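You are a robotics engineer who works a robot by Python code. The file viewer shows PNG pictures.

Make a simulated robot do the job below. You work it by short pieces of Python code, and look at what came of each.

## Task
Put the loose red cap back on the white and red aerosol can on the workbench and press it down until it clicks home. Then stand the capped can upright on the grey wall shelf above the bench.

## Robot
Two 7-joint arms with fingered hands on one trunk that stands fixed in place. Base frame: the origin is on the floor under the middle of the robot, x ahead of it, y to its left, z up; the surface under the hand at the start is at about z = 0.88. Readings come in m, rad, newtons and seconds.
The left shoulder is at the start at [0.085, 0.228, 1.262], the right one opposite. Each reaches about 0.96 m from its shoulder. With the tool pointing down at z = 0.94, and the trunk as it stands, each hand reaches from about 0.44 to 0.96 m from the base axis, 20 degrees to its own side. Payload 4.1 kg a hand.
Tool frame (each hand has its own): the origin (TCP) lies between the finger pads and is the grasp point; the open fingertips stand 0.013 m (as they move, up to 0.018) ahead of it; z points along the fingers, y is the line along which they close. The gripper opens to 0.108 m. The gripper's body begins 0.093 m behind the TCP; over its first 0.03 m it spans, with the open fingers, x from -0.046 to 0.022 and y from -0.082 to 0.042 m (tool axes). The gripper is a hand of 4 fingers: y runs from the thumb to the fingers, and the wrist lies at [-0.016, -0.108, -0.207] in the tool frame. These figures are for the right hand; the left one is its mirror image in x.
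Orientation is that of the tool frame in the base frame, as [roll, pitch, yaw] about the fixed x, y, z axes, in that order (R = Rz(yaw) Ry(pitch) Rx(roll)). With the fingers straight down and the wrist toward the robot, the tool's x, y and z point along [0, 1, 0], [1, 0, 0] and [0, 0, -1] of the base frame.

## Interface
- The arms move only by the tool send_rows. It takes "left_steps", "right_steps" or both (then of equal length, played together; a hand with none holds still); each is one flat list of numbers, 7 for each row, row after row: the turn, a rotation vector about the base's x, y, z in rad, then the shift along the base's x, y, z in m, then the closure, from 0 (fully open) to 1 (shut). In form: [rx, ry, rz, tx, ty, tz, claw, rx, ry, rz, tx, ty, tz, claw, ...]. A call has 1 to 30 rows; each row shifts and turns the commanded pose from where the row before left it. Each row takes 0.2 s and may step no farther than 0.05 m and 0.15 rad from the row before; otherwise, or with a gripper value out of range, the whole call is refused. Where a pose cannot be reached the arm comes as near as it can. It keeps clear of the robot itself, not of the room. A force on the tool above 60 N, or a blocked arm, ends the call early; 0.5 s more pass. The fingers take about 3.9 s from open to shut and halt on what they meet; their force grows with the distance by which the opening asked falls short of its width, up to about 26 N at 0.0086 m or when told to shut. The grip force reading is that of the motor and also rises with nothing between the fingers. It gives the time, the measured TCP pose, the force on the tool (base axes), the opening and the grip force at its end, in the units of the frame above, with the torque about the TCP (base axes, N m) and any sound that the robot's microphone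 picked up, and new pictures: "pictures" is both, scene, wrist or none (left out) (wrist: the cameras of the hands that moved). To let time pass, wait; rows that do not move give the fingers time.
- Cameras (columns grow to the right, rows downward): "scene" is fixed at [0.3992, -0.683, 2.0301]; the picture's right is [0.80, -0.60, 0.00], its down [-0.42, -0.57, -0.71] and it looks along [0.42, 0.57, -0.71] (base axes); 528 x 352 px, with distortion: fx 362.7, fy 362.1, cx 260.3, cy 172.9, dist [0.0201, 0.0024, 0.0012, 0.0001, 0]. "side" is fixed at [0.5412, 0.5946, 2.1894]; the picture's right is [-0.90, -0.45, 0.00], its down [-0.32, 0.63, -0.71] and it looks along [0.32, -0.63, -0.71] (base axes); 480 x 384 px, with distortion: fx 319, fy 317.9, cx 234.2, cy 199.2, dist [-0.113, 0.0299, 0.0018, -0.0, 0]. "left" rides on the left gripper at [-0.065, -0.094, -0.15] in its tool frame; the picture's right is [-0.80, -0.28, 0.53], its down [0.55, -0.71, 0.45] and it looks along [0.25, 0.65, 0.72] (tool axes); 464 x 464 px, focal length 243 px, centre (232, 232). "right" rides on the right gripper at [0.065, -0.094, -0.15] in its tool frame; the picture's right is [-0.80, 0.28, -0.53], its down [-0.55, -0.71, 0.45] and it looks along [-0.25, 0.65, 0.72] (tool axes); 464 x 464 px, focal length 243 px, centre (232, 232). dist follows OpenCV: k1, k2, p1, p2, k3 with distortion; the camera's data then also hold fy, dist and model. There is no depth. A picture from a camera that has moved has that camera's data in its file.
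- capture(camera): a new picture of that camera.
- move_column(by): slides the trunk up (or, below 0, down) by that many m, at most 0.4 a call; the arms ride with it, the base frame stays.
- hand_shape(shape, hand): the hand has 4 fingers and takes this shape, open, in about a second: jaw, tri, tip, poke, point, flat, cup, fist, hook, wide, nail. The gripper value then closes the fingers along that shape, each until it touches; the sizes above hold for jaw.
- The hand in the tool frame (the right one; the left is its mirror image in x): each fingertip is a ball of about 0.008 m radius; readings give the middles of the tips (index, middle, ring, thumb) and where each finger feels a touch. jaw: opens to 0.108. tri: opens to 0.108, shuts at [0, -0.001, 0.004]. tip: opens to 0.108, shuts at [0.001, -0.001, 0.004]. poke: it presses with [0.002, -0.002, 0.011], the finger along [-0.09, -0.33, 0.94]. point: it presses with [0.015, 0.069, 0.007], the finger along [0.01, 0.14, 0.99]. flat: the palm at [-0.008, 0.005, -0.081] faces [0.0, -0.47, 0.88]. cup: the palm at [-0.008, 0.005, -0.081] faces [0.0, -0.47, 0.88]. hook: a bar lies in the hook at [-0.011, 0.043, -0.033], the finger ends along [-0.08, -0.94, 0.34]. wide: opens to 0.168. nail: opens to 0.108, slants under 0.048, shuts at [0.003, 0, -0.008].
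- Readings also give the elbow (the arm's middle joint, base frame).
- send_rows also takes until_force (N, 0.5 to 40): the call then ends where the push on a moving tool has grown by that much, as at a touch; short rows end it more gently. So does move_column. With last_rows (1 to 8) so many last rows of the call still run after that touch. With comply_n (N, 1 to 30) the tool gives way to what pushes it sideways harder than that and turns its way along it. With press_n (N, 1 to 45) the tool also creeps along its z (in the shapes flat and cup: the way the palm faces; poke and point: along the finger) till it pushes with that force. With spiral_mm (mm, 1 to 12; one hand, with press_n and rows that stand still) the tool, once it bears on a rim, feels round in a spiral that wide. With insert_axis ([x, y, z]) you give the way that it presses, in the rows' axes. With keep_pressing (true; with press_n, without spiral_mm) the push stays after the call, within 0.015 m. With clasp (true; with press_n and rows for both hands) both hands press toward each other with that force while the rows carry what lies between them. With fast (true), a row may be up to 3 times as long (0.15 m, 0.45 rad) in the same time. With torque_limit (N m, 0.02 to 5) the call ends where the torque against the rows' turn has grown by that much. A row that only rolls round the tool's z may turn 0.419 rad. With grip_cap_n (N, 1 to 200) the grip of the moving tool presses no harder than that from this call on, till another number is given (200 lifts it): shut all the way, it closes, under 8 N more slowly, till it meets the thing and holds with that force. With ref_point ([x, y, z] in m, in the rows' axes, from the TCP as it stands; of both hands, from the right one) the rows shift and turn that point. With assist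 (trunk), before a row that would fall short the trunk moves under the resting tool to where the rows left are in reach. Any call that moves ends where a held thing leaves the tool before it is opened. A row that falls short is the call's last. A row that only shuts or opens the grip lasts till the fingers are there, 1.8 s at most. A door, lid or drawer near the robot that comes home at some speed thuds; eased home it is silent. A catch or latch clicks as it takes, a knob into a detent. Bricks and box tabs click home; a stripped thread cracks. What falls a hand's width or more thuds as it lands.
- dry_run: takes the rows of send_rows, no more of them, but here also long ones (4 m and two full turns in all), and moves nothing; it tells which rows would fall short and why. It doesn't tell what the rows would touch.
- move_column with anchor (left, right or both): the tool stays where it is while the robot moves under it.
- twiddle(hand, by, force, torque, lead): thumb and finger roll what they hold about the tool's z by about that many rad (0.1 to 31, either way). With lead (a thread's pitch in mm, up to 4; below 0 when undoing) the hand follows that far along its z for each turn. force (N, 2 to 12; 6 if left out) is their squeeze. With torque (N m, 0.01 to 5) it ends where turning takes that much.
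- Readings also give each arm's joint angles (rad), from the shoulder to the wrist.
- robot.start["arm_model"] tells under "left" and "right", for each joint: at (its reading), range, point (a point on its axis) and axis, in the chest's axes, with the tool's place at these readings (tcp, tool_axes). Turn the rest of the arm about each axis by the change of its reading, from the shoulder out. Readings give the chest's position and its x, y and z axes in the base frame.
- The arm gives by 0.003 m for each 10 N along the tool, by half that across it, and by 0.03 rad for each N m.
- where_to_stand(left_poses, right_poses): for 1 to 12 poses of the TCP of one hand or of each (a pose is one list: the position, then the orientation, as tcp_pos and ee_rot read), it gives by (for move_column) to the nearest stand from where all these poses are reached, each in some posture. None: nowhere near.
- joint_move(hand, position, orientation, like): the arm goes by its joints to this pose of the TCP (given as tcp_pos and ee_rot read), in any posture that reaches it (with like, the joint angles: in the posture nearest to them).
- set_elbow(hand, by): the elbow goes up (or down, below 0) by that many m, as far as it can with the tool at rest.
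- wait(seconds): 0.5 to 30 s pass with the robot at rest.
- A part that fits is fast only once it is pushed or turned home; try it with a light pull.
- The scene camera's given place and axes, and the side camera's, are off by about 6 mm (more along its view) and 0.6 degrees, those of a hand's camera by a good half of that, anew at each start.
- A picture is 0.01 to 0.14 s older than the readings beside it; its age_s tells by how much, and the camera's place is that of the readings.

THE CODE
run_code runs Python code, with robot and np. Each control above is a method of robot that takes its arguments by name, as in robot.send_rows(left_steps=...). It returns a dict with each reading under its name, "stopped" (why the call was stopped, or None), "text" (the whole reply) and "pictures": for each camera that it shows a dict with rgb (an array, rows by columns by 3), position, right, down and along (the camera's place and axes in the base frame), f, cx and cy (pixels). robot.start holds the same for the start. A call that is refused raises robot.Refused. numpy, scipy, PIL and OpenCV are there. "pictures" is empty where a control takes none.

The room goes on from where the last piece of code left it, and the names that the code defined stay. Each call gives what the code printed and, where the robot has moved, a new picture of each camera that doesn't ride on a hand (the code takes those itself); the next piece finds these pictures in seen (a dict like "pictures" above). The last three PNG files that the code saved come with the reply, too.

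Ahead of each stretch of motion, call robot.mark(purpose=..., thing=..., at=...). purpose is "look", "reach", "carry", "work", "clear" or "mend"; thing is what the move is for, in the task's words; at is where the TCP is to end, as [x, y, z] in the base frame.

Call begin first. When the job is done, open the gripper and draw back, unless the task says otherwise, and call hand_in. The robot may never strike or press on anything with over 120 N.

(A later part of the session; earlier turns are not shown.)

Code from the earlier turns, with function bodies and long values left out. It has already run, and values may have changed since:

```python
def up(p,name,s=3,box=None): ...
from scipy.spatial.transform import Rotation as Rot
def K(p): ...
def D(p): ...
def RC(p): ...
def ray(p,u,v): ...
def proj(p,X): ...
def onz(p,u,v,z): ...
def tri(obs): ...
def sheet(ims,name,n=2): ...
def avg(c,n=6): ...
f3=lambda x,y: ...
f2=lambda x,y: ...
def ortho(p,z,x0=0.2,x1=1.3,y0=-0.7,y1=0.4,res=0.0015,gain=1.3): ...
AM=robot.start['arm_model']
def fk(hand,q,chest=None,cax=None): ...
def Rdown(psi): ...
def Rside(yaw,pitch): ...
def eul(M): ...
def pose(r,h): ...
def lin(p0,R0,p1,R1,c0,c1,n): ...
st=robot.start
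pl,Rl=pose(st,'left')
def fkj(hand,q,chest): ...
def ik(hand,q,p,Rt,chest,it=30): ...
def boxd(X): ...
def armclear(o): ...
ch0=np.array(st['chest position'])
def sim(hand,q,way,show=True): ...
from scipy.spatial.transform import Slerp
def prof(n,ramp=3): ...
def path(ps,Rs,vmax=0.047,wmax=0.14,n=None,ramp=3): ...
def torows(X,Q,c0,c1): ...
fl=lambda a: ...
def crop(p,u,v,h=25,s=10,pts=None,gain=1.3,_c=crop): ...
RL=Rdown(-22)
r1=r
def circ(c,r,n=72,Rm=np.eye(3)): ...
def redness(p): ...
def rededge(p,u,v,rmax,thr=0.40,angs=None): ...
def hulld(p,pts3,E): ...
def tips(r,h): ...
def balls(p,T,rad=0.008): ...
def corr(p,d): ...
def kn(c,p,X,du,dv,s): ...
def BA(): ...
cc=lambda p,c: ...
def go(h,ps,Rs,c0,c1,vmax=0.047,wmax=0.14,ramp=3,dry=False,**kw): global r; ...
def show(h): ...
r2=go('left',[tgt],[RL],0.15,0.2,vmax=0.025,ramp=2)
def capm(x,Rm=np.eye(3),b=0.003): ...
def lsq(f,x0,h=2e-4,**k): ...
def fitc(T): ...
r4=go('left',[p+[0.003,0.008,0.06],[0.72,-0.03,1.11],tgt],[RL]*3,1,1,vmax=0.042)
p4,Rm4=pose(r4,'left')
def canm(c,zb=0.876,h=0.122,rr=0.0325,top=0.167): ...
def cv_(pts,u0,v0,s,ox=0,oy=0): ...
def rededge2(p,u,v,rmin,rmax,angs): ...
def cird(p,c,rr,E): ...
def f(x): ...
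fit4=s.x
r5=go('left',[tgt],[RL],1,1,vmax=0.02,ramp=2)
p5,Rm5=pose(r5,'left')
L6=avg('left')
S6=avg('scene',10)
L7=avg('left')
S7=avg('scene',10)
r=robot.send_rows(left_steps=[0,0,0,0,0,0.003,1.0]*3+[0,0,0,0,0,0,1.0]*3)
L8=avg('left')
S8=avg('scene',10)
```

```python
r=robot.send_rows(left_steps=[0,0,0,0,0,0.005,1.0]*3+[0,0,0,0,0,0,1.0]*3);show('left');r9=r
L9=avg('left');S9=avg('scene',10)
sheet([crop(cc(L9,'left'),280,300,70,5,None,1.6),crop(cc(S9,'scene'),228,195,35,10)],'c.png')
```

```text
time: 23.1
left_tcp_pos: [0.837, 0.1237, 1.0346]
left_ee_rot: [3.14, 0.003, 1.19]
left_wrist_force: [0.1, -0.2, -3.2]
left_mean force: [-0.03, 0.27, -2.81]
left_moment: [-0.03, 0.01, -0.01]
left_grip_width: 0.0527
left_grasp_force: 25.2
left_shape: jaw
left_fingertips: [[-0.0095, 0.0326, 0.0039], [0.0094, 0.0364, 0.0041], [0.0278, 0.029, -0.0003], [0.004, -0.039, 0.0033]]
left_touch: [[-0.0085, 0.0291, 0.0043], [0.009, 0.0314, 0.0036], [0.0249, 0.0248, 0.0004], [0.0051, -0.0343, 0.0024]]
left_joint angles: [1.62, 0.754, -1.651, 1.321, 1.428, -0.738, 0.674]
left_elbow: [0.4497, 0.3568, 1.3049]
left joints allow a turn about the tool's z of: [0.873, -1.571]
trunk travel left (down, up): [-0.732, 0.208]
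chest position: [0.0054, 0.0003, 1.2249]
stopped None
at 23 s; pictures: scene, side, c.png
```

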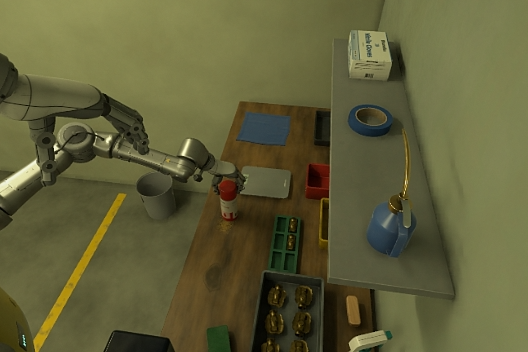

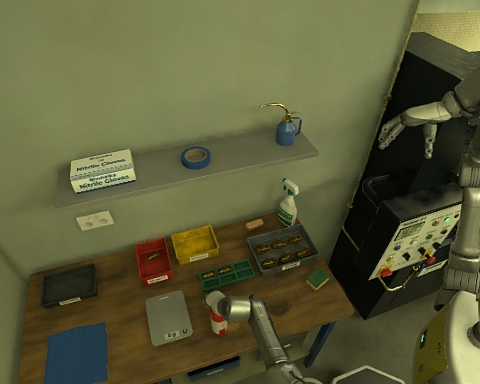

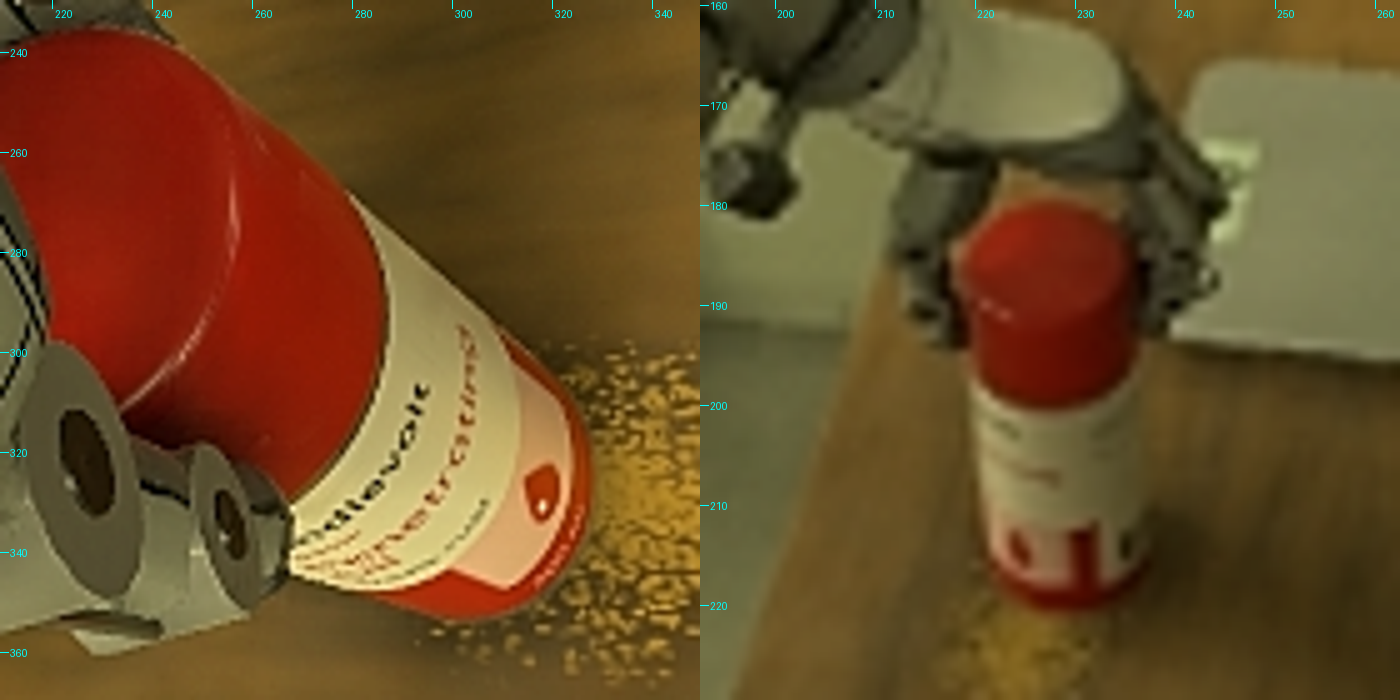

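```python
def simX(hand,q,X,Q,ch,verbose=0):
    out=[]
    for i in range(1,len(X)):
        c=ch[i] if np.ndim(ch)==2 else ch
        q,o,e=ik(hand,q,X[i],Q[i].as_matrix(),c);out.append((q,o,e,armclear(o)))
        if verbose and (i%verbose==0 or i==len(X)-1): print(i,q.round(2),'elb',o[3].round(2),'wr',o[5].round(2),'tcp',o[7].round(2),'clr %.3f err %.3f'%(out[-1][3],e))
    return out
q=st['left_joint angles']
X,Q=path([pl,[0.595,-0.13,1.2],pose(r1,'left')[0]],[Rl,Rdown(-18),RL]);o=simX('left',q,X,Q,ch0);print(o[-1][0].round(2),r1['left_joint angles'])
X,Q=path([pose(r1,'left')[0],pose(r2,'left')[0]],[RL,RL]);o=simX('left',r1['left_joint angles'],X,Q,ch0);print(o[-1][0].round(2),r2['left_joint angles'])
X,Q=path([pose(r2,'left')[0],[0.72,-0.03,1.11],p4],[RL,RL,RL]);o=simX('left',r2['left_joint angles'],X,Q,ch0);print(o[-1][0].round(2),r4['left_joint angles'])
X,Q=path([p4,p5],[RL,RL]);o=simX('left',r4['left_joint angles'],X,Q,ch0);print(o[-1][0].round(2),r5['left_joint angles'])
def allik(hand,p,Rt,ch,n=150):
    rg=np.array(AM[hand]['range']);rng=np.random.default_rng(0);sol=[]
    for _ in range(n):
        q,o,e=ik(hand,rng.uniform(rg[:,0],rg[:,1]),np.array(p),Rt,ch,60)
        if e<1e-3 and all(np.abs(q-s[0]).max()>0.35 for s in sol): sol.append((q,o))
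    for q,o in sorted(sol,key=lambda s:(s[0][5]>0,s[0][2])): print('  ',q.round(2),'elb',o[3].round(2),'clr %.3f'%armclear(o))
    return sol
for yaw,pit in [(25,25),(30,30)]:
    print('can',yaw,pit);allik('right',[0.837,0.13,0.965],Rside(yaw,pit),ch0)
for yaw,pit in [(0,25),(10,25)]:
    print('shelf',yaw,pit);allik('right',[0.96,-0.31,1.515],Rside(yaw,pit),ch0+[0,0,.2])
```

```text
[ 1.65  0.28 -1.55  1.67  0.94 -1.19  1.55] [1.789, 0.288, -1.698, 1.691, 1.004, -1.061, 1.658]
[ 1.62  0.21 -1.81  1.6   0.82 -0.99  1.73] [1.632, 0.215, -1.808, 1.611, 0.813, -0.995, 1.733]
[ 1.78  0.76 -1.64  1.24  1.65 -0.86  0.52] [1.768, 0.778, -1.607, 1.272, 1.609, -0.88, 0.548]
[ 1.65  0.75 -1.67  1.3   1.49 -0.75  0.63] [1.663, 0.761, -1.672, 1.319, 1.48, -0.75, 0.653]
can 25 25
   [ 1.81 -0.14 -2.57  1.06  1.   -0.99 -2.49] elb [ 0.43 -0.05  1.25] clr 0.177
   [ 1.6   0.01 -2.14  1.    0.64 -1.2  -2.74] elb [ 0.45 -0.11  1.2 ] clr 0.144
   [ 1.37  0.03 -1.72  0.92  0.28 -1.3  -3.  ] elb [ 0.45 -0.13  1.13] clr 0.130
   [ 1.15 -0.05 -1.25  0.81 -0.17 -1.27  3.  ] elb [ 0.41 -0.12  1.06] clr 0.141
   [ 0.99 -0.23 -0.7   0.7  -0.69 -1.13  2.77] elb [ 0.37 -0.08  1.02] clr 0.175
   [ 0.94 -0.4  -0.19  0.63 -1.16 -0.96  2.66] elb [ 0.34 -0.04  1.02] clr 0.202
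   [ 1.82 -0.23 -2.57  0.63 -1.79  0.88  0.17] elb [ 0.41 -0.02  1.24] clr 0.192
   [ 1.65 -0.05 -1.92  0.7  -2.43  1.12  0.05] elb [ 0.44 -0.07  1.22] clr 0.162
   [ 1.47  0.02 -1.46  0.79 -2.86  1.25 -0.14] elb [ 0.45 -0.11  1.17] clr 0.140
   [ 1.18 -0.02 -0.86  0.92  2.86  1.29 -0.48] elb [ 0.43 -0.13  1.09] clr 0.133
   [ 1.01 -0.15 -0.48  0.99  2.51  1.21 -0.73] elb [ 0.39 -0.11  1.03] clr 0.153
   [ 0.88 -0.4   0.01  1.06  2.11  0.98 -0.99] elb [ 0.34 -0.05  1.01] clr 0.200
can 30 30
   [ 1.85 -0.09 -2.57  1.12  0.97 -0.89 -2.55] elb [ 0.43 -0.06  1.27] clr 0.172
   [ 1.48  0.1  -1.86  1.04  0.45 -1.21 -3.  ] elb [ 0.46 -0.15  1.17] clr 0.121
   [ 1.25  0.06 -1.44  0.95  0.09 -1.26  3.  ] elb [ 0.44 -0.15  1.1 ] clr 0.120
   [ 1.07 -0.07 -1.01  0.86 -0.29 -1.2   2.74] elb [ 0.4  -0.13  1.04] clr 0.142
   [ 0.97 -0.22 -0.64  0.78 -0.61 -1.1   2.57] elb [ 0.37 -0.09  1.02] clr 0.170
   [ 0.92 -0.4  -0.16  0.72 -1.03 -0.94  2.42] elb [ 0.34 -0.04  1.02] clr 0.202
   [ 1.86 -0.18 -2.57  0.7  -1.76  0.78  0.09] elb [ 0.42 -0.03  1.26] clr 0.188
   [ 1.66  0.02 -1.88  0.78 -2.41  1.05 -0.07] elb [ 0.45 -0.1   1.23] clr 0.150
   [ 1.44  0.08 -1.36  0.87 -2.86  1.21 -0.31] elb [ 0.46 -0.14  1.17] clr 0.125
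   [ 1.   -0.12 -0.45  1.04  2.63  1.19 -0.9 ] elb [ 0.4  -0.12  1.03] clr 0.144
   [ 0.88 -0.4   0.07  1.11  2.24  0.96 -1.22] elb [ 0.34 -0.05  1.  ] clr 0.199
shelf 0 25
   [ 1.77  0.7  -1.74  0.96  0.79 -1.2   2.87] elb [ 0.45 -0.33  1.55] clr 0.153
   [ 1.57  0.63 -1.22  0.87  0.43 -1.32  2.64] elb [ 0.46 -0.32  1.49] clr 0.113
   [ 1.43  0.34 -0.33  0.68 -0.31 -1.27  2.26] elb [ 0.48 -0.25  1.42] clr 0.091
   [ 1.45  0.21  0.08  0.61 -0.67 -1.17  2.14] elb [ 0.48 -0.21  1.42] clr 0.108
   [ 1.54  0.07  0.67  0.55 -1.2  -1.01  2.05] elb [ 0.47 -0.17  1.44] clr 0.136
   [ 1.66 -0.01  1.25  0.54 -1.73 -0.85  2.03] elb [ 0.46 -0.14  1.46] clr 0.158
   [ 1.8  -0.03  1.85  0.6  -2.33 -0.68  2.11] elb [ 0.46 -0.12  1.5 ] clr 0.180
   [ 1.93 -0.01  2.29  0.7  -2.86 -0.54  2.28] elb [ 0.45 -0.11  1.53] clr 0.197
   [ 2.04  0.52 -2.55  0.54 -1.43  0.84 -0.6 ] elb [ 0.44 -0.25  1.62] clr 0.198
   [ 1.93  0.62 -1.97  0.56 -1.96  1.01 -0.61] elb [ 0.44 -0.28  1.6 ] clr 0.183
   [ 1.79  0.67 -1.43  0.61 -2.41  1.15 -0.69] elb [ 0.45 -0.31  1.57] clr 0.163
   [ 1.62  0.64 -0.85  0.7  -2.86  1.28 -0.85] elb [ 0.46 -0.32  1.52] clr 0.132
   [ 1.41  0.35  0.13  0.89  2.62  1.3  -1.27] elb [ 0.47 -0.27  1.42] clr 0.083
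   [ 1.43  0.17  0.54  0.96  2.29  1.18 -1.46] elb [ 0.47 -0.21  1.41] clr 0.101
   [ 1.68 -0.07  1.34  1.03  1.73  0.81 -1.7 ] elb [ 0.46 -0.12  1.46] clr 0.168
   [ 1.89 -0.06  1.84  1.03  1.32  0.56 -1.67] elb [ 0.44 -0.1   1.53] clr 0.200
   [ 2.02  0.02  2.15  0.97  0.87  0.45 -1.48] elb [ 0.44 -0.11  1.57] clr 0.213
   [ 2.11  0.19  2.54  0.78  0.07  0.48 -1.  ] elb [ 0.43 -0.16  1.62] clr 0.218
shelf 10 25
   [ 1.9   0.79 -2.05  1.1   0.91 -0.93  2.96] elb [ 0.43 -0.35  1.6 ] clr 0.176
   [ 1.56  0.76 -1.25  1.03  0.5  -1.18  2.6 ] elb [ 0.45 -0.37  1.49] clr 0.115
   [ 1.38  0.53 -0.59  0.91  0.05 -1.24  2.25] elb [ 0.47 -0.32  1.42] clr 0.068
   [ 1.38  0.25  0.06  0.79 -0.47 -1.14  1.94] elb [ 0.47 -0.23  1.4 ] clr 0.086
   [ 1.48  0.08  0.61  0.73 -0.9  -0.98  1.77] elb [ 0.47 -0.17  1.42] clr 0.124
   [ 1.69 -0.04  1.38  0.69 -1.53 -0.72  1.66] elb [ 0.46 -0.12  1.47] clr 0.167
   [ 1.91 -0.02  2.1   0.73 -2.25 -0.46  1.77] elb [ 0.45 -0.11  1.53] clr 0.196
   [ 2.02  0.04  2.5   0.84 -2.86 -0.3   2.05] elb [ 0.44 -0.11  1.57] clr 0.210
   [ 2.08  0.62 -2.54  0.68 -1.44  0.65 -0.64] elb [ 0.42 -0.28  1.64] clr 0.204
   [ 1.99  0.7  -2.15  0.69 -1.8   0.78 -0.65] elb [ 0.43 -0.31  1.62] clr 0.191
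   [ 1.83  0.77 -1.59  0.73 -2.22  0.96 -0.74] elb [ 0.44 -0.35  1.58] clr 0.167
   [ 1.68  0.77 -1.16  0.77 -2.51  1.08 -0.85] elb [ 0.44 -0.36  1.54] clr 0.144
   [ 1.51  0.7  -0.65  0.84 -2.86  1.19 -1.03] elb [ 0.45 -0.36  1.49] clr 0.111
   [ 1.35  0.42  0.11  0.96  2.86  1.23 -1.41] elb [ 0.47 -0.3   1.41] clr 0.063
   [ 1.36  0.22  0.52  1.03  2.56  1.15 -1.65] elb [ 0.47 -0.24  1.39] clr 0.079
   [ 1.64 -0.07  1.37  1.13  2.07  0.79 -2.06] elb [ 0.46 -0.12  1.45] clr 0.161
   [ 2.15  0.16  2.57  1.12  1.08  0.13 -2.07] elb [ 0.42 -0.14  1.63] clr 0.226
at 23 s; pictures: none, as the robot has not moved
```

```python
pr,Rr=pose(r,'right');qr=r['right_joint angles']
canG=np.array([0.8375,0.1298,0.972])
def sn(s_,n_,z): return np.array([(s_+n_)/2**.5,(s_-n_)/2**.5,z])
def plan(yaw,pit,y2,v=0,mid=[0.73,0.04,1.47],fr=0.55):
    Rc=Rside(yaw,pit);a=np.array([np.cos(np.radians(yaw)),np.sin(np.radians(yaw)),0])
    pre=canG-0.035*a+[0,0,0.115]
    Rm=Slerp([0,1],Rot.from_matrix([Rr,Rc]))(fr).as_matrix()
    X,Q=path([pr,mid,pre],[Rr,Rm,Rc]);o1=simX('right',qr,X,Q,ch0,v);XQ=(X,Q)
    X,Q=path([pre,canG],[Rc,Rc],0.02);o2=simX('right',o1[-1][0],X,Q,ch0,v)
    R2=Rside(y2,pit);sh=sn(0.49,0.895,1.518)
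    X,Q=path([canG+[0,0,.2],sn(0.56,0.70,1.52),sh+[0,0,0.025],sh],[Rc,Rside((yaw+2*y2)/3,pit),R2,R2]);o3=simX('right',o2[-1][0],X,Q,ch0+[0,0,.2],v)
    print(yaw,pit,y2,len(o1),[('clr %.3f err %.3f j7 %.2f'%(min(k[3] for k in o),max(k[2] for k in o),max(k[0][6] for k in o))) for o in (o1,o2,o3)],o3[-1][1][3].round(2))
    return XQ
for a in [(20,30,5),(25,30,5),(30,30,10),(20,35,10),(25,35,12),(30,35,15),(20,40,20),(15,35,10),(15,40,15)]: plan(*a)
_=plan(22,35,12,2)
```

```text
20 30 5 25 ['clr 0.099 err 0.000 j7 3.00', 'clr 0.114 err 0.000 j7 3.00', 'clr 0.113 err 0.000 j7 2.99'] [ 0.47 -0.27  1.49]
25 30 5 25 ['clr 0.088 err 0.000 j7 3.00', 'clr 0.099 err 0.000 j7 3.00', 'clr 0.105 err 0.000 j7 2.99'] [ 0.47 -0.27  1.49]
30 30 10 25 ['clr 0.078 err 0.000 j7 3.00', 'clr 0.085 err 0.000 j7 3.00', 'clr 0.095 err 0.000 j7 2.99'] [ 0.47 -0.3   1.49]
20 35 10 25 ['clr 0.109 err 0.000 j7 3.00', 'clr 0.116 err 0.000 j7 3.00', 'clr 0.124 err 0.000 j7 2.99'] [ 0.47 -0.28  1.51]
25 35 12 25 ['clr 0.097 err 0.000 j7 3.00', 'clr 0.102 err 0.000 j7 3.00', 'clr 0.116 err 0.000 j7 2.99'] [ 0.47 -0.29  1.52]
30 35 15 25 ['clr 0.087 err 0.000 j7 3.00', 'clr 0.089 err 0.000 j7 3.00', 'clr 0.109 err 0.000 j7 2.99'] [ 0.46 -0.31  1.52]
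20 40 20 25 ['clr 0.118 err 0.000 j7 3.00', 'clr 0.120 err 0.000 j7 3.00', 'clr 0.140 err 0.000 j7 2.99'] [ 0.46 -0.3   1.54]
15 35 10 25 ['clr 0.120 err 0.000 j7 3.00', 'clr 0.131 err 0.000 j7 3.00', 'clr 0.131 err 0.000 j7 3.00'] [ 0.47 -0.28  1.51]
15 40 15 25 ['clr 0.130 err 0.000 j7 3.00', 'clr 0.134 err 0.000 j7 3.00', 'clr 0.148 err 0.000 j7 2.98'] [ 0.47 -0.19  1.53]
2 [ 2.74  1.01 -1.52  1.11  1.98 -1.94  0.79] elb [ 0.2  -0.36  1.61] wr [ 0.34 -0.23  1.89] tcp [ 0.46 -0.21  1.68] clr 0.162 err 0.000
4 [ 2.67  0.94 -1.55  1.14  1.94 -1.79  0.96] elb [ 0.23 -0.34  1.6 ] wr [ 0.39 -0.17  1.86] tcp [ 0.52 -0.15  1.66] clr 0.160 err 0.000
6 [ 2.6   0.86 -1.58  1.17  1.88 -1.64  1.16] elb [ 0.26 -0.31  1.6 ] wr [ 0.44 -0.12  1.82] tcp [ 0.58 -0.1   1.63] clr 0.157 err 0.000
8 [ 2.54  0.78 -1.63  1.21  1.82 -1.5   1.37] elb [ 0.28 -0.28  1.59] wr [ 0.48 -0.07  1.77] tcp [ 0.63 -0.05  1.59] clr 0.153 err 0.000
10 [ 2.49  0.71 -1.68  1.25  1.74 -1.39  1.6 ] elb [ 0.31 -0.26  1.57] wr [ 0.52 -0.03  1.72] tcp [ 0.68 -0.01  1.55] clr 0.149 err 0.000
12 [ 2.44  0.65 -1.74  1.3   1.64 -1.3   1.85] elb [ 0.33 -0.24  1.56] wr [0.54 0.01 1.66] tcp [0.71 0.02 1.5 ] clr 0.144 err 0.000
14 [ 2.39  0.6  -1.8   1.37  1.54 -1.23  2.12] elb [ 0.35 -0.23  1.54] wr [0.56 0.04 1.6 ] tcp [0.74 0.05 1.45] clr 0.138 err 0.000
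16 [ 2.34  0.53 -1.87  1.43  1.43 -1.19  2.41] elb [ 0.36 -0.21  1.52] wr [0.57 0.07 1.53] tcp [0.76 0.07 1.39] clr 0.130 err 0.000
18 [ 2.27  0.45 -1.93  1.46  1.31 -1.18  2.7 ] elb [ 0.39 -0.19  1.49] wr [0.58 0.09 1.45] tcp [0.78 0.09 1.32] clr 0.124 err 0.000
20 [ 2.17  0.35 -1.99  1.45  1.19 -1.2   2.97] elb [ 0.41 -0.16  1.45] wr [0.59 0.12 1.36] tcp [0.79 0.1  1.24] clr 0.124 err 0.000
22 [ 1.76  0.28 -1.63  1.36  0.76 -1.52  3.  ] elb [ 0.47 -0.18  1.31] wr [0.6  0.14 1.27] tcp [0.8  0.11 1.15] clr 0.104 err 0.000
24 [ 1.54  0.19 -1.49  1.26  0.51 -1.6   3.  ] elb [ 0.47 -0.17  1.22] wr [0.6  0.15 1.2 ] tcp [0.81 0.12 1.09] clr 0.108 err 0.000
25 [ 1.52  0.18 -1.48  1.25  0.48 -1.61  3.  ] elb [ 0.47 -0.16  1.21] wr [0.6  0.15 1.19] tcp [0.81 0.12 1.09] clr 0.109 err 0.000
2 [ 1.5   0.16 -1.48  1.21  0.46 -1.58  3.  ] elb [ 0.47 -0.16  1.2 ] wr [0.6  0.15 1.18] tcp [0.81 0.12 1.07] clr 0.112 err 0.000
4 [ 1.45  0.1  -1.5   1.1   0.41 -1.52  3.  ] elb [ 0.46 -0.15  1.17] wr [0.61 0.16 1.14] tcp [0.82 0.12 1.04] clr 0.120 err 0.000
6 [ 1.4   0.04 -1.51  0.97  0.37 -1.44  3.  ] elb [ 0.45 -0.13  1.15] wr [0.62 0.16 1.11] tcp [0.83 0.13 1.  ] clr 0.132 err 0.000
8 [ 1.37 -0.02 -1.53  0.85  0.34 -1.37  3.  ] elb [ 0.44 -0.11  1.13] wr [0.63 0.16 1.08] tcp [0.84 0.13 0.98] clr 0.141 err 0.000
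9 [ 1.36 -0.02 -1.53  0.84  0.34 -1.36  3.  ] elb [ 0.44 -0.11  1.13] wr [0.63 0.16 1.08] tcp [0.84 0.13 0.97] clr 0.143 err 0.000
2 [ 1.4   0.04 -1.48  0.94  0.36 -1.43  2.97] elb [ 0.45 -0.13  1.35] wr [0.63 0.16 1.31] tcp [0.84 0.12 1.21] clr 0.135 err 0.000
4 [ 1.47  0.15 -1.4   1.1   0.4  -1.54  2.9 ] elb [ 0.47 -0.16  1.39] wr [0.64 0.13 1.39] tcp [0.84 0.1  1.29] clr 0.123 err 0.000
6 [ 1.54  0.25 -1.32  1.19  0.46 -1.6   2.83] elb [ 0.47 -0.19  1.43] wr [0.64 0.11 1.46] tcp [0.85 0.06 1.36] clr 0.121 err 0.000
8 [ 1.6   0.34 -1.27  1.23  0.51 -1.63  2.75] elb [ 0.48 -0.21  1.46] wr [0.65 0.07 1.53] tcp [0.86 0.03 1.42] clr 0.125 err 0.000
10 [ 1.64  0.41 -1.23  1.23  0.55 -1.62  2.68] elb [ 0.47 -0.24  1.49] wr [0.66 0.03 1.58] tcp [ 0.87 -0.02  1.47] clr 0.131 err 0.000
12 [ 1.66  0.48 -1.2   1.21  0.58 -1.6   2.61] elb [ 0.47 -0.26  1.51] wr [ 0.68 -0.01  1.61] tcp [ 0.88 -0.06  1.5 ] clr 0.135 err 0.000
14 [ 1.67  0.55 -1.19  1.18  0.6  -1.55  2.55] elb [ 0.47 -0.28  1.51] wr [ 0.69 -0.05  1.63] tcp [ 0.89 -0.11  1.52] clr 0.135 err 0.000
16 [ 1.66  0.6  -1.2   1.06  0.62 -1.43  2.45] elb [ 0.46 -0.3   1.52] wr [ 0.73 -0.12  1.64] tcp [ 0.93 -0.18  1.53] clr 0.135 err 0.000
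18 [ 1.68  0.59 -1.22  0.79  0.67 -1.24  2.31] elb [ 0.46 -0.3   1.52] wr [ 0.77 -0.19  1.65] tcp [ 0.96 -0.26  1.54] clr 0.139 err 0.000
20 [ 1.71  0.54 -1.24  0.57  0.72 -1.13  2.22] elb [ 0.47 -0.27  1.53] wr [ 0.78 -0.22  1.65] tcp [ 0.98 -0.29  1.54] clr 0.145 err 0.000
22 [ 1.66  0.57 -1.24  0.67  0.68 -1.15  2.28] elb [ 0.47 -0.29  1.51] wr [ 0.78 -0.22  1.62] tcp [ 0.98 -0.29  1.52] clr 0.133 err 0.000
22 35 12 25 ['clr 0.104 err 0.000 j7 3.00', 'clr 0.110 err 0.000 j7 3.00', 'clr 0.120 err 0.000 j7 2.99'] [ 0.47 -0.29  1.51]
at 23 s; pictures: none, as the robot has not moved
```

```python
robot.mark(purpose='work',thing='red cap',at=[0.837,0.124,1.031])
r=robot.send_rows(left_steps=[0,0,0,0,0,-0.0033,1.0]*2);print(r['left_wrist_force'],r['left_tcp_pos'])
if r['left_wrist_force'][2]>-1.5:
    robot.mark(purpose='clear',thing='red cap',at=[0.837,0.124,1.031])
    r=robot.send_rows(left_steps=[0,0,0,0,0,0,0.15]);show('left')
    L10=avg('left');S10=avg('scene',10)
    M=np.vstack([circ(fit4[:3],0.0327,48),circ([*fit4[:2],fit4[3]],0.0327,48)])
    sheet([crop(cc(L10,'left'),280,300,70,5,M,1.6),crop(cc(S10,'scene'),228,195,35,10,M)],'c.png')
    pr,Rr=pose(r,'right');qr=r['right_joint angles'];pL,RL_=pose(r,'left')
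    X,Q=plan(20,35,10);rr=torows(X,Q,0,0)
    XL,QL=path([pL,pL+[-0.002,0.003,0.065],[0.69,0.42,1.22]],[RL_,RL_,Rdown(0)],ramp=2);lr=torows(XL,QL,0.15,0);print(len(lr))
    lr=np.vstack([lr,np.zeros((len(rr)-len(lr),7))])
    print(robot.dry_run(left_steps=fl(lr),right_steps=fl(rr))['text'])
    Rc=Rside(20,35)
    print(robot.dry_run(left_steps=fl(lr)+[0]*21,right_steps=fl(rr)+lin(X[-1],Rc,canG,Rc,0,0,3))['text'])
    _=simX('left',r['left_joint angles'],XL,QL,ch0,3)
```

```text
[0.2, 0.7, 3.6] [0.8364, 0.124, 1.0318]
time: 26.1
left_tcp_pos: [0.8363, 0.1241, 1.0321]
left_ee_rot: [3.14, 0.003, 1.188]
left_wrist_force: [0.6, 0.5, -0.4]
left_mean force: [-0.01, 0.52, 0.22]
left_moment: [0.01, 0.03, -0.02]
left_grip_width: 0.0934
left_grasp_force: 0.1
left_shape: jaw
left_fingertips: [[-0.0076, 0.0528, 0.0053], [0.0095, 0.0535, 0.0037], [0.028, 0.0528, 0.0001], [0.0059, -0.0546, 0.0028]]
left_joint angles: [1.613, 0.75, -1.649, 1.319, 1.421, -0.737, 0.675]
left_elbow: [0.4493, 0.3631, 1.3026]
left joints allow a turn about the tool's z of: [0.873, -1.571]
trunk travel left (down, up): [-0.732, 0.208]
chest position: [0.0033, -0.0006, 1.2253]
stopped None
20 35 10 25 ['clr 0.108 err 0.000 j7 3.00', 'clr 0.116 err 0.000 j7 3.00', 'clr 0.124 err 0.000 j7 2.99'] [ 0.47 -0.28  1.51]
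16
every row is in reach
left fingertips at the last pose, as now bent (base frame): [[0.742, 0.413, 1.213], [0.743, 0.431, 1.212], [0.742, 0.449, 1.217], [0.635, 0.427, 1.215]]
right fingertips at the last pose, as now bent (base frame): [[0.832, 0.062, 1.092], [0.822, 0.057, 1.076], [0.809, 0.053, 1.064], [0.78, 0.173, 1.08]]
every row is in reach
left fingertips at the last pose, as now bent (base frame): [[0.742, 0.413, 1.213], [0.743, 0.431, 1.212], [0.742, 0.449, 1.217], [0.635, 0.427, 1.215]]
right fingertips at the last pose, as now bent (base frame): [[0.865, 0.074, 0.977], [0.855, 0.069, 0.961], [0.842, 0.065, 0.949], [0.813, 0.185, 0.965]]
3 [ 1.68  0.77 -1.61  1.29  1.53 -0.82  0.59] elb [0.45 0.36 1.33] wr [0.74 0.18 1.3 ] tcp [0.83 0.13 1.1 ] clr 0.582 err 0.000
6 [ 1.75  0.85 -1.61  1.37  1.52 -0.9   0.69] elb [0.43 0.38 1.36] wr [0.72 0.2  1.35] tcp [0.82 0.15 1.14] clr 0.584 err 0.000
9 [ 1.81  1.01 -1.62  1.51  1.52 -0.96  0.77] elb [0.39 0.42 1.39] wr [0.69 0.25 1.39] tcp [0.79 0.21 1.18] clr 0.584 err 0.000
12 [ 1.83  1.23 -1.63  1.66  1.52 -1.01  0.79] elb [0.34 0.49 1.4 ] wr [0.64 0.33 1.42] tcp [0.75 0.3  1.21] clr 0.584 err 0.000
15 [ 1.84  1.47 -1.64  1.75  1.55 -1.03  0.72] elb [0.26 0.54 1.4 ] wr [0.59 0.43 1.43] tcp [0.7  0.41 1.22] clr 0.584 err 0.000
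16 [ 1.84  1.49 -1.65  1.76  1.55 -1.03  0.7 ] elb [0.26 0.55 1.39] wr [0.58 0.44 1.43] tcp [0.69 0.42 1.22] clr 0.584 err 0.000
at 26 s; pictures: scene, side, c.png
```

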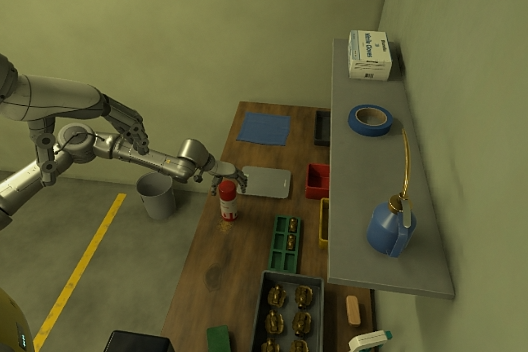

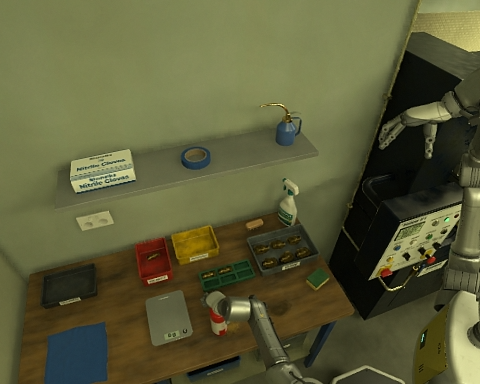

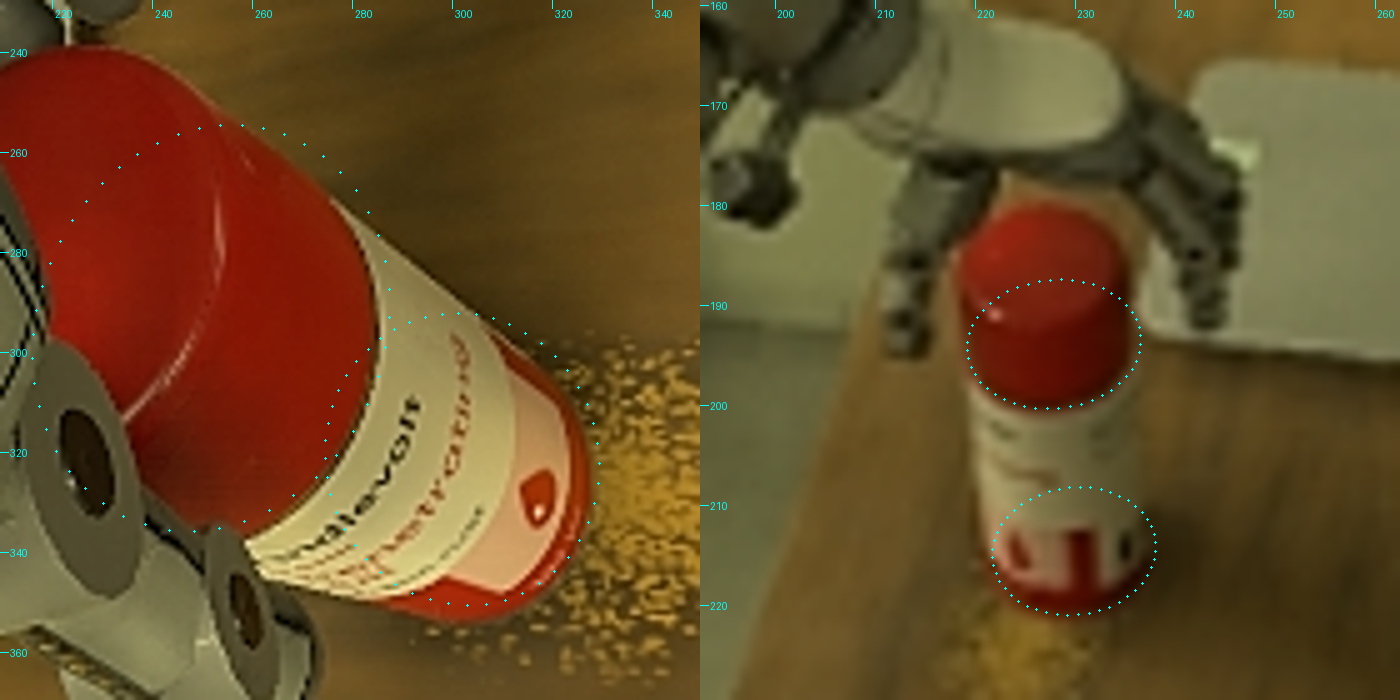

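```python
canG=np.array([0.835,0.131,0.972])
X,Q=plan(20,35,10);rr=torows(X,Q,0,0)
XL,QL=path([pL,pL+[-0.002,0.003,0.065],[0.77,0.26,1.19],[0.70,0.42,1.22]],[RL_,RL_,Rdown(-11),Rdown(0)],ramp=2);lr=torows(XL,QL,0.15,0)
lr=np.vstack([lr,np.zeros((len(rr)-len(lr),7))])
d=robot.dry_run(left_steps=fl(lr),right_steps=fl(rr));print(d['text'][:60])
if 'every row is in reach' in d['text']:
    robot.mark(purpose='reach',thing='white and red aerosol can',at=fl(X[-1]))
    r=robot.send_rows(left_steps=fl(lr),right_steps=fl(rr));print(r['text']);print(X[-1],eul(Rc));r11=r
    R11=avg('right')
    M=np.vstack([circ([.834,.131,.885],0.0327,48),circ([.834,.131,1.011],0.0327,48),circ([.834,.131,1.055],0.031,48)])
    crop(cc(R11,'right'),232,232,232,2,M).save('r.png')
```

```text
20 35 10 25 ['clr 0.108 err 0.000 j7 3.00', 'clr 0.116 err 0.000 j7 3.00', 'clr 0.123 err 0.000 j7 2.99'] [ 0.47 -0.28  1.51]
every row is in reach
left fingertips at the last pose, as n
time: 32.1
left_tcp_pos: [0.6992, 0.4199, 1.2168]
left_ee_rot: [-3.139, 0.003, 1.572]
left_wrist_force: [0.5, 0.6, -0.2]
left_moment: [0.03, 0.0, 0.01]
left_grip_width: 0.1074
left_grasp_force: 0.0
left_shape: jaw
left_fingertips: [[-0.0088, 0.0612, 0.0037], [0.0092, 0.0614, 0.0052], [0.0265, 0.0626, -0.0007], [0.0073, -0.0612, 0.0015]]
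left_joint angles: [1.836, 1.477, -1.641, 1.745, 1.552, -1.037, 0.707]
left_elbow: [0.2604, 0.5456, 1.3962]
right_tcp_pos: [0.8021, 0.1176, 1.0861]
right_ee_rot: [3.137, -0.954, 0.356]
right_wrist_force: [0.4, 0.2, -0.3]
right_moment: [0.01, 0.01, 0.02]
right_grip_width: 0.1079
right_grasp_force: 0.1
right_shape: jaw
right_fingertips: [[0.0084, 0.0612, 0.004], [-0.0099, 0.0611, 0.0047], [-0.0277, 0.0622, 0.0003], [-0.0072, -0.0609, 0.0023]]
right_joint angles: [1.518, 0.173, -1.457, 1.265, 0.478, -1.66, 3.011]
right_elbow: [0.47, -0.1617, 1.205]
left joints allow a turn about the tool's z of: [1.571, -2.443]
right joints allow a turn about the tool's z of: [0.698, -2.618]
trunk travel left (down, up): [-0.732, 0.208]
chest position: [0.0053, 0.0032, 1.2242]
chest axes: [[1.0, 0.0, -0.0046], [0.0, 1.0, -0.0022], [0.0046, 0.0022, 1.0]]
[0.80211076 0.11902929 1.087     ] [3.141592653589793, -0.9599310885968814, 0.34906585039886595]
at 32 s; pictures: scene, side, r.png
```

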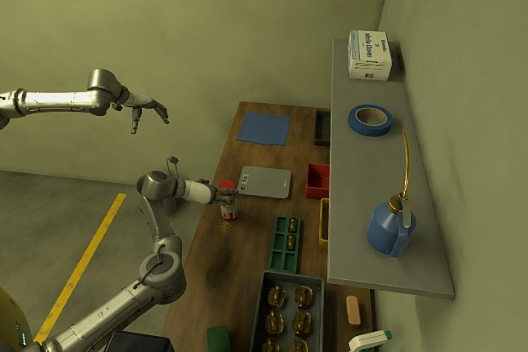

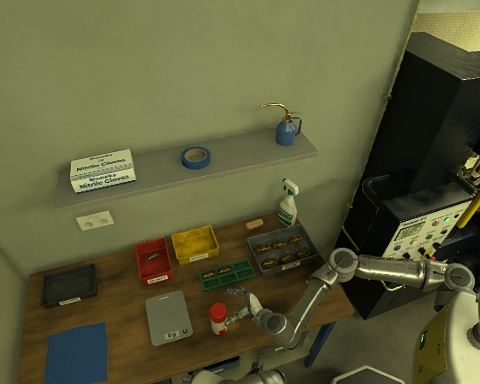

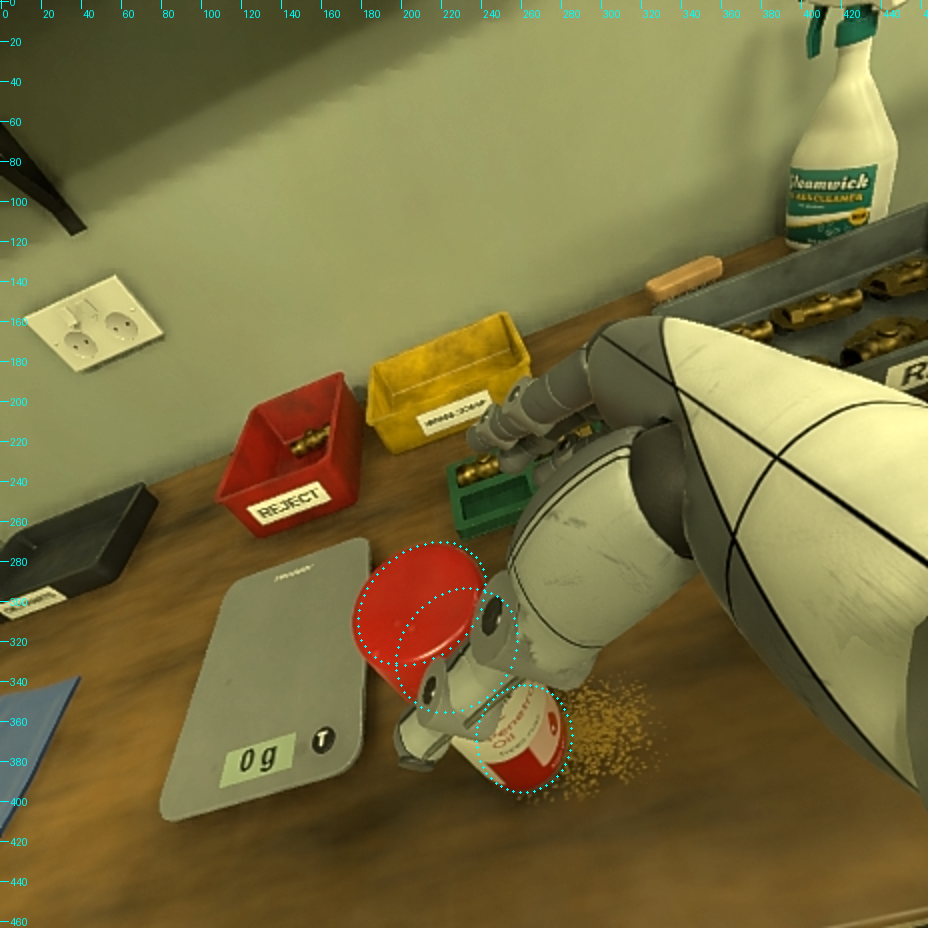

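```python
canG=np.array([0.8355,0.1325,0.972])
robot.mark(purpose='reach',thing='white and red aerosol can',at=fl(canG))
r12=go('right',[canG],[Rc],0,0.1,vmax=0.025,ramp=2)
R12=avg('right');S12=avg('scene');Sd12=avg('side');L12=avg('left')
u,v=proj(L12,canG)[0]
sheet([crop(cc(R12,'right'),225,290,115,3,M),crop(cc(S12,'scene'),220,200,35,10,M),crop(cc(Sd12,'side'),228,320,35,10,M),crop(cc(L12,'left'),u,v,58,6,M)],'c.png')
```

```text
time: 34.0
right_tcp_pos: [0.834, 0.1306, 0.9716]
right_ee_rot: [-3.138, -0.959, 0.347]
right_wrist_force: [0.3, 0.4, -0.8]
right_moment: [0.02, 0.01, -0.02]
right_grip_width: 0.0967
right_grasp_force: 0.0
right_shape: jaw
right_fingertips: [[0.0083, 0.0561, 0.004], [-0.0098, 0.0565, 0.0036], [-0.0266, 0.0561, 0.0004], [-0.0063, -0.057, 0.003]]
right_joint angles: [1.36, -0.026, -1.499, 0.852, 0.326, -1.414, 3.011]
right_elbow: [0.436, -0.1109, 1.1272]
right joints allow a turn about the tool's z of: [0.349, -2.618]
trunk travel left (down, up): [-0.732, 0.208]
chest position: [0.0053, 0.0033, 1.2242]
stopped None
at 34 s; pictures: scene, side, c.png
```

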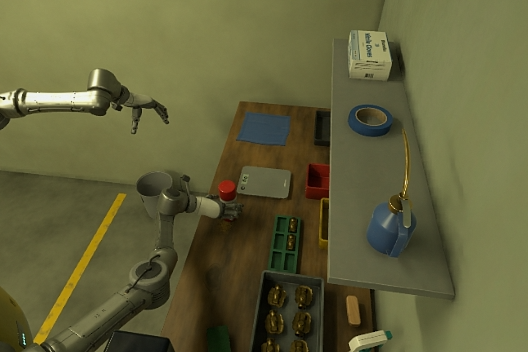

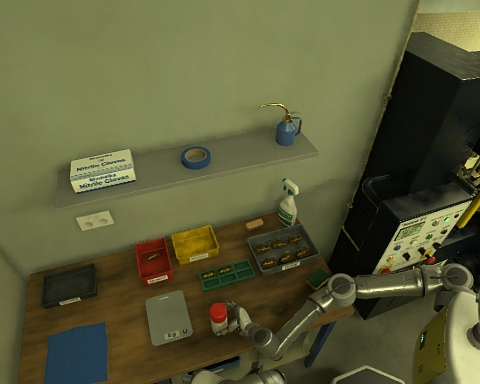

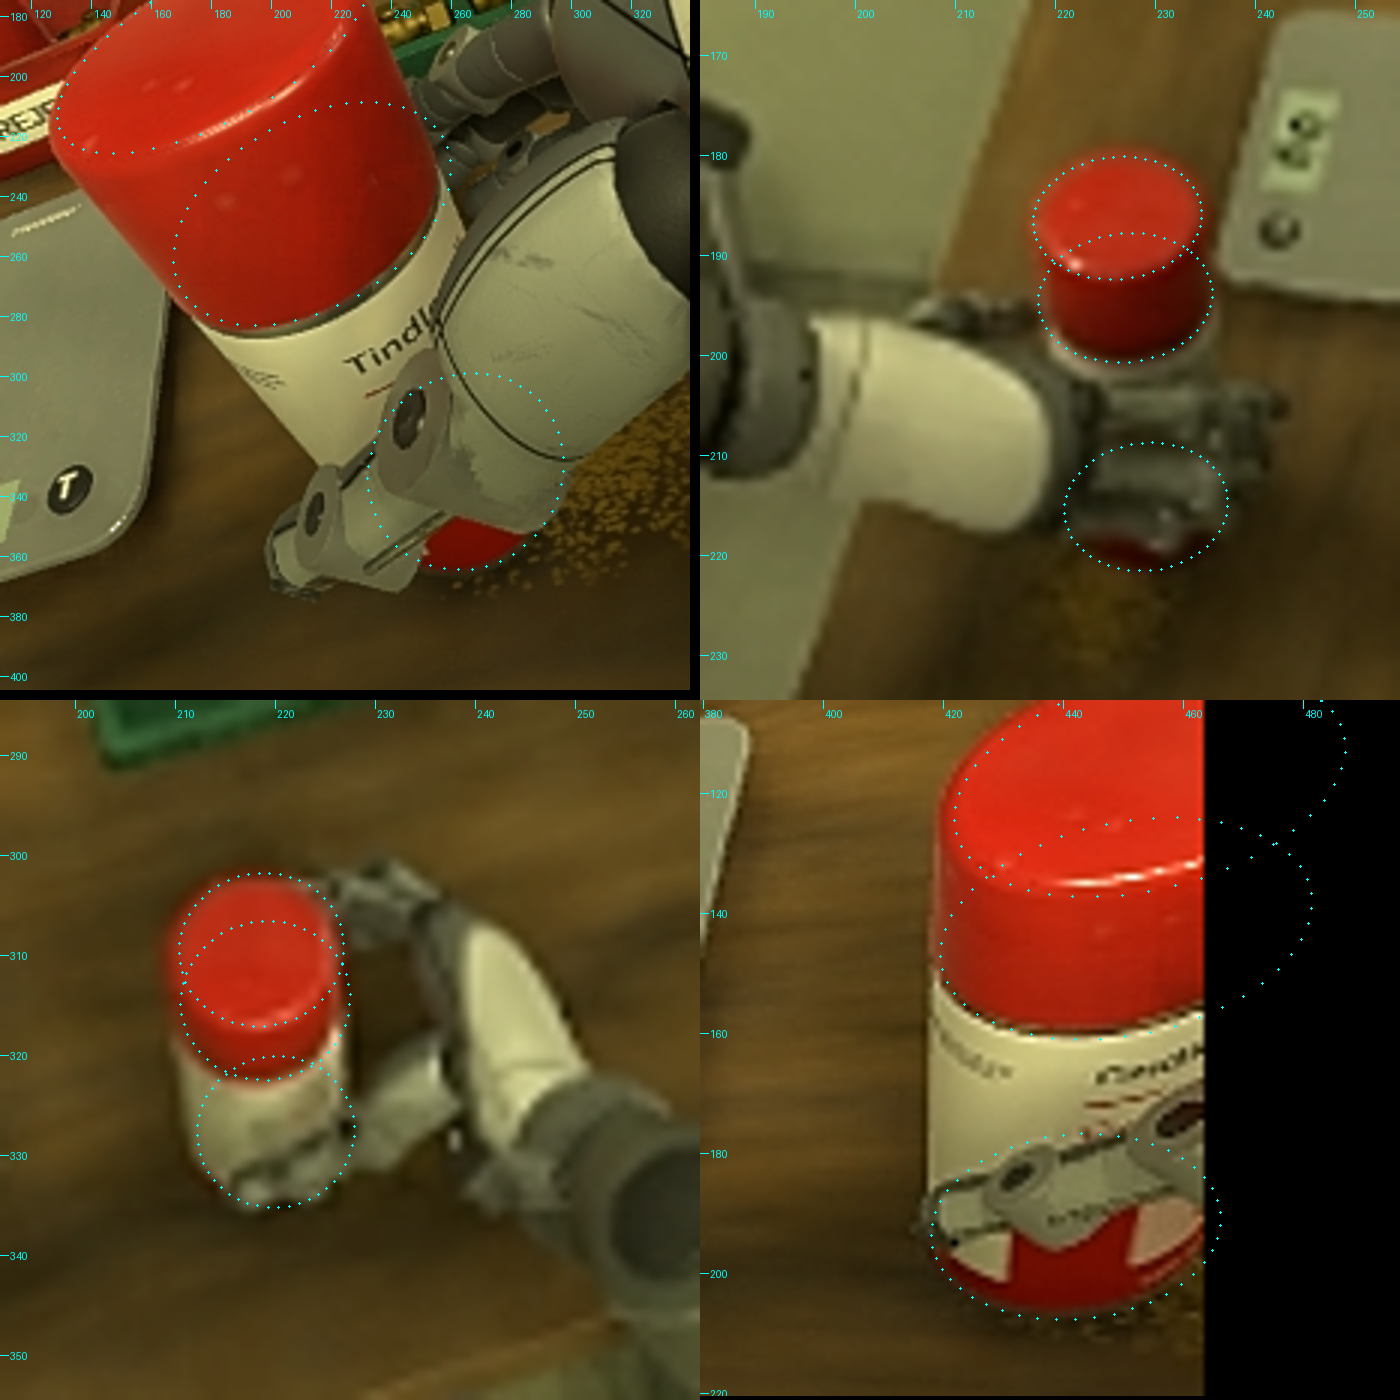

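```python
r=robot.send_rows(right_steps=[0,0,0,0,0,0,1.0]*2,grip_cap_n=18);show('right');r13=r
R13=avg('right');S13=avg('scene');Sd13=avg('side');L13=avg('left')
p,Rm=pose(r,'right');T=np.array(r['right_touch'],float)@Rm.T+p;print(T.round(4),fitc(T-[.834,.131,0]))
sheet([crop(cc(R13,'right'),225,290,115,3,M),crop(cc(S13,'scene'),220,200,35,10,M),crop(cc(Sd13,'side'),228,320,35,10,M),crop(cc(L13,'left'),u,v,58,6,M)],'c.png')
```

```text
time: 36.3
right_tcp_pos: [0.834, 0.1311, 0.9715]
right_ee_rot: [-3.14, -0.959, 0.346]
right_wrist_force: [0.6, 0.9, 0.3]
right_mean force: [0.02, 0.06, 0.16]
right_moment: [-0.01, 0.04, -0.03]
right_grip_width: 0.0582
right_grasp_force: 18.4
right_shape: jaw
right_fingertips: [[0.0092, 0.0366, 0.0037], [-0.0085, 0.0379, 0.004], [-0.0273, 0.0341, 0.0003], [-0.0035, -0.0372, 0.0029]]
right_touch: [[0.0084, 0.0323, 0.0029], [-0.0083, 0.032, 0.0036], [-0.0255, 0.0295, 0.0023], [-0.004, -0.032, 0.0032]]
right_joint angles: [1.36, -0.028, -1.499, 0.852, 0.328, -1.414, 3.011]
right_elbow: [0.436, -0.1109, 1.1272]
right joints allow a turn about the tool's z of: [0.349, -2.618]
trunk travel left (down, up): [-0.732, 0.208]
chest position: [0.0055, 0.0035, 1.2241]
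stopped None
[[0.8518 0.1032 0.9767]
 [0.8432 0.1004 0.9626]
 [0.832  0.099  0.9493]
 [0.8234 0.1613 0.9664]] [0.0015 0.0004 0.0323]
at 36 s; pictures: scene, side, c.png
```

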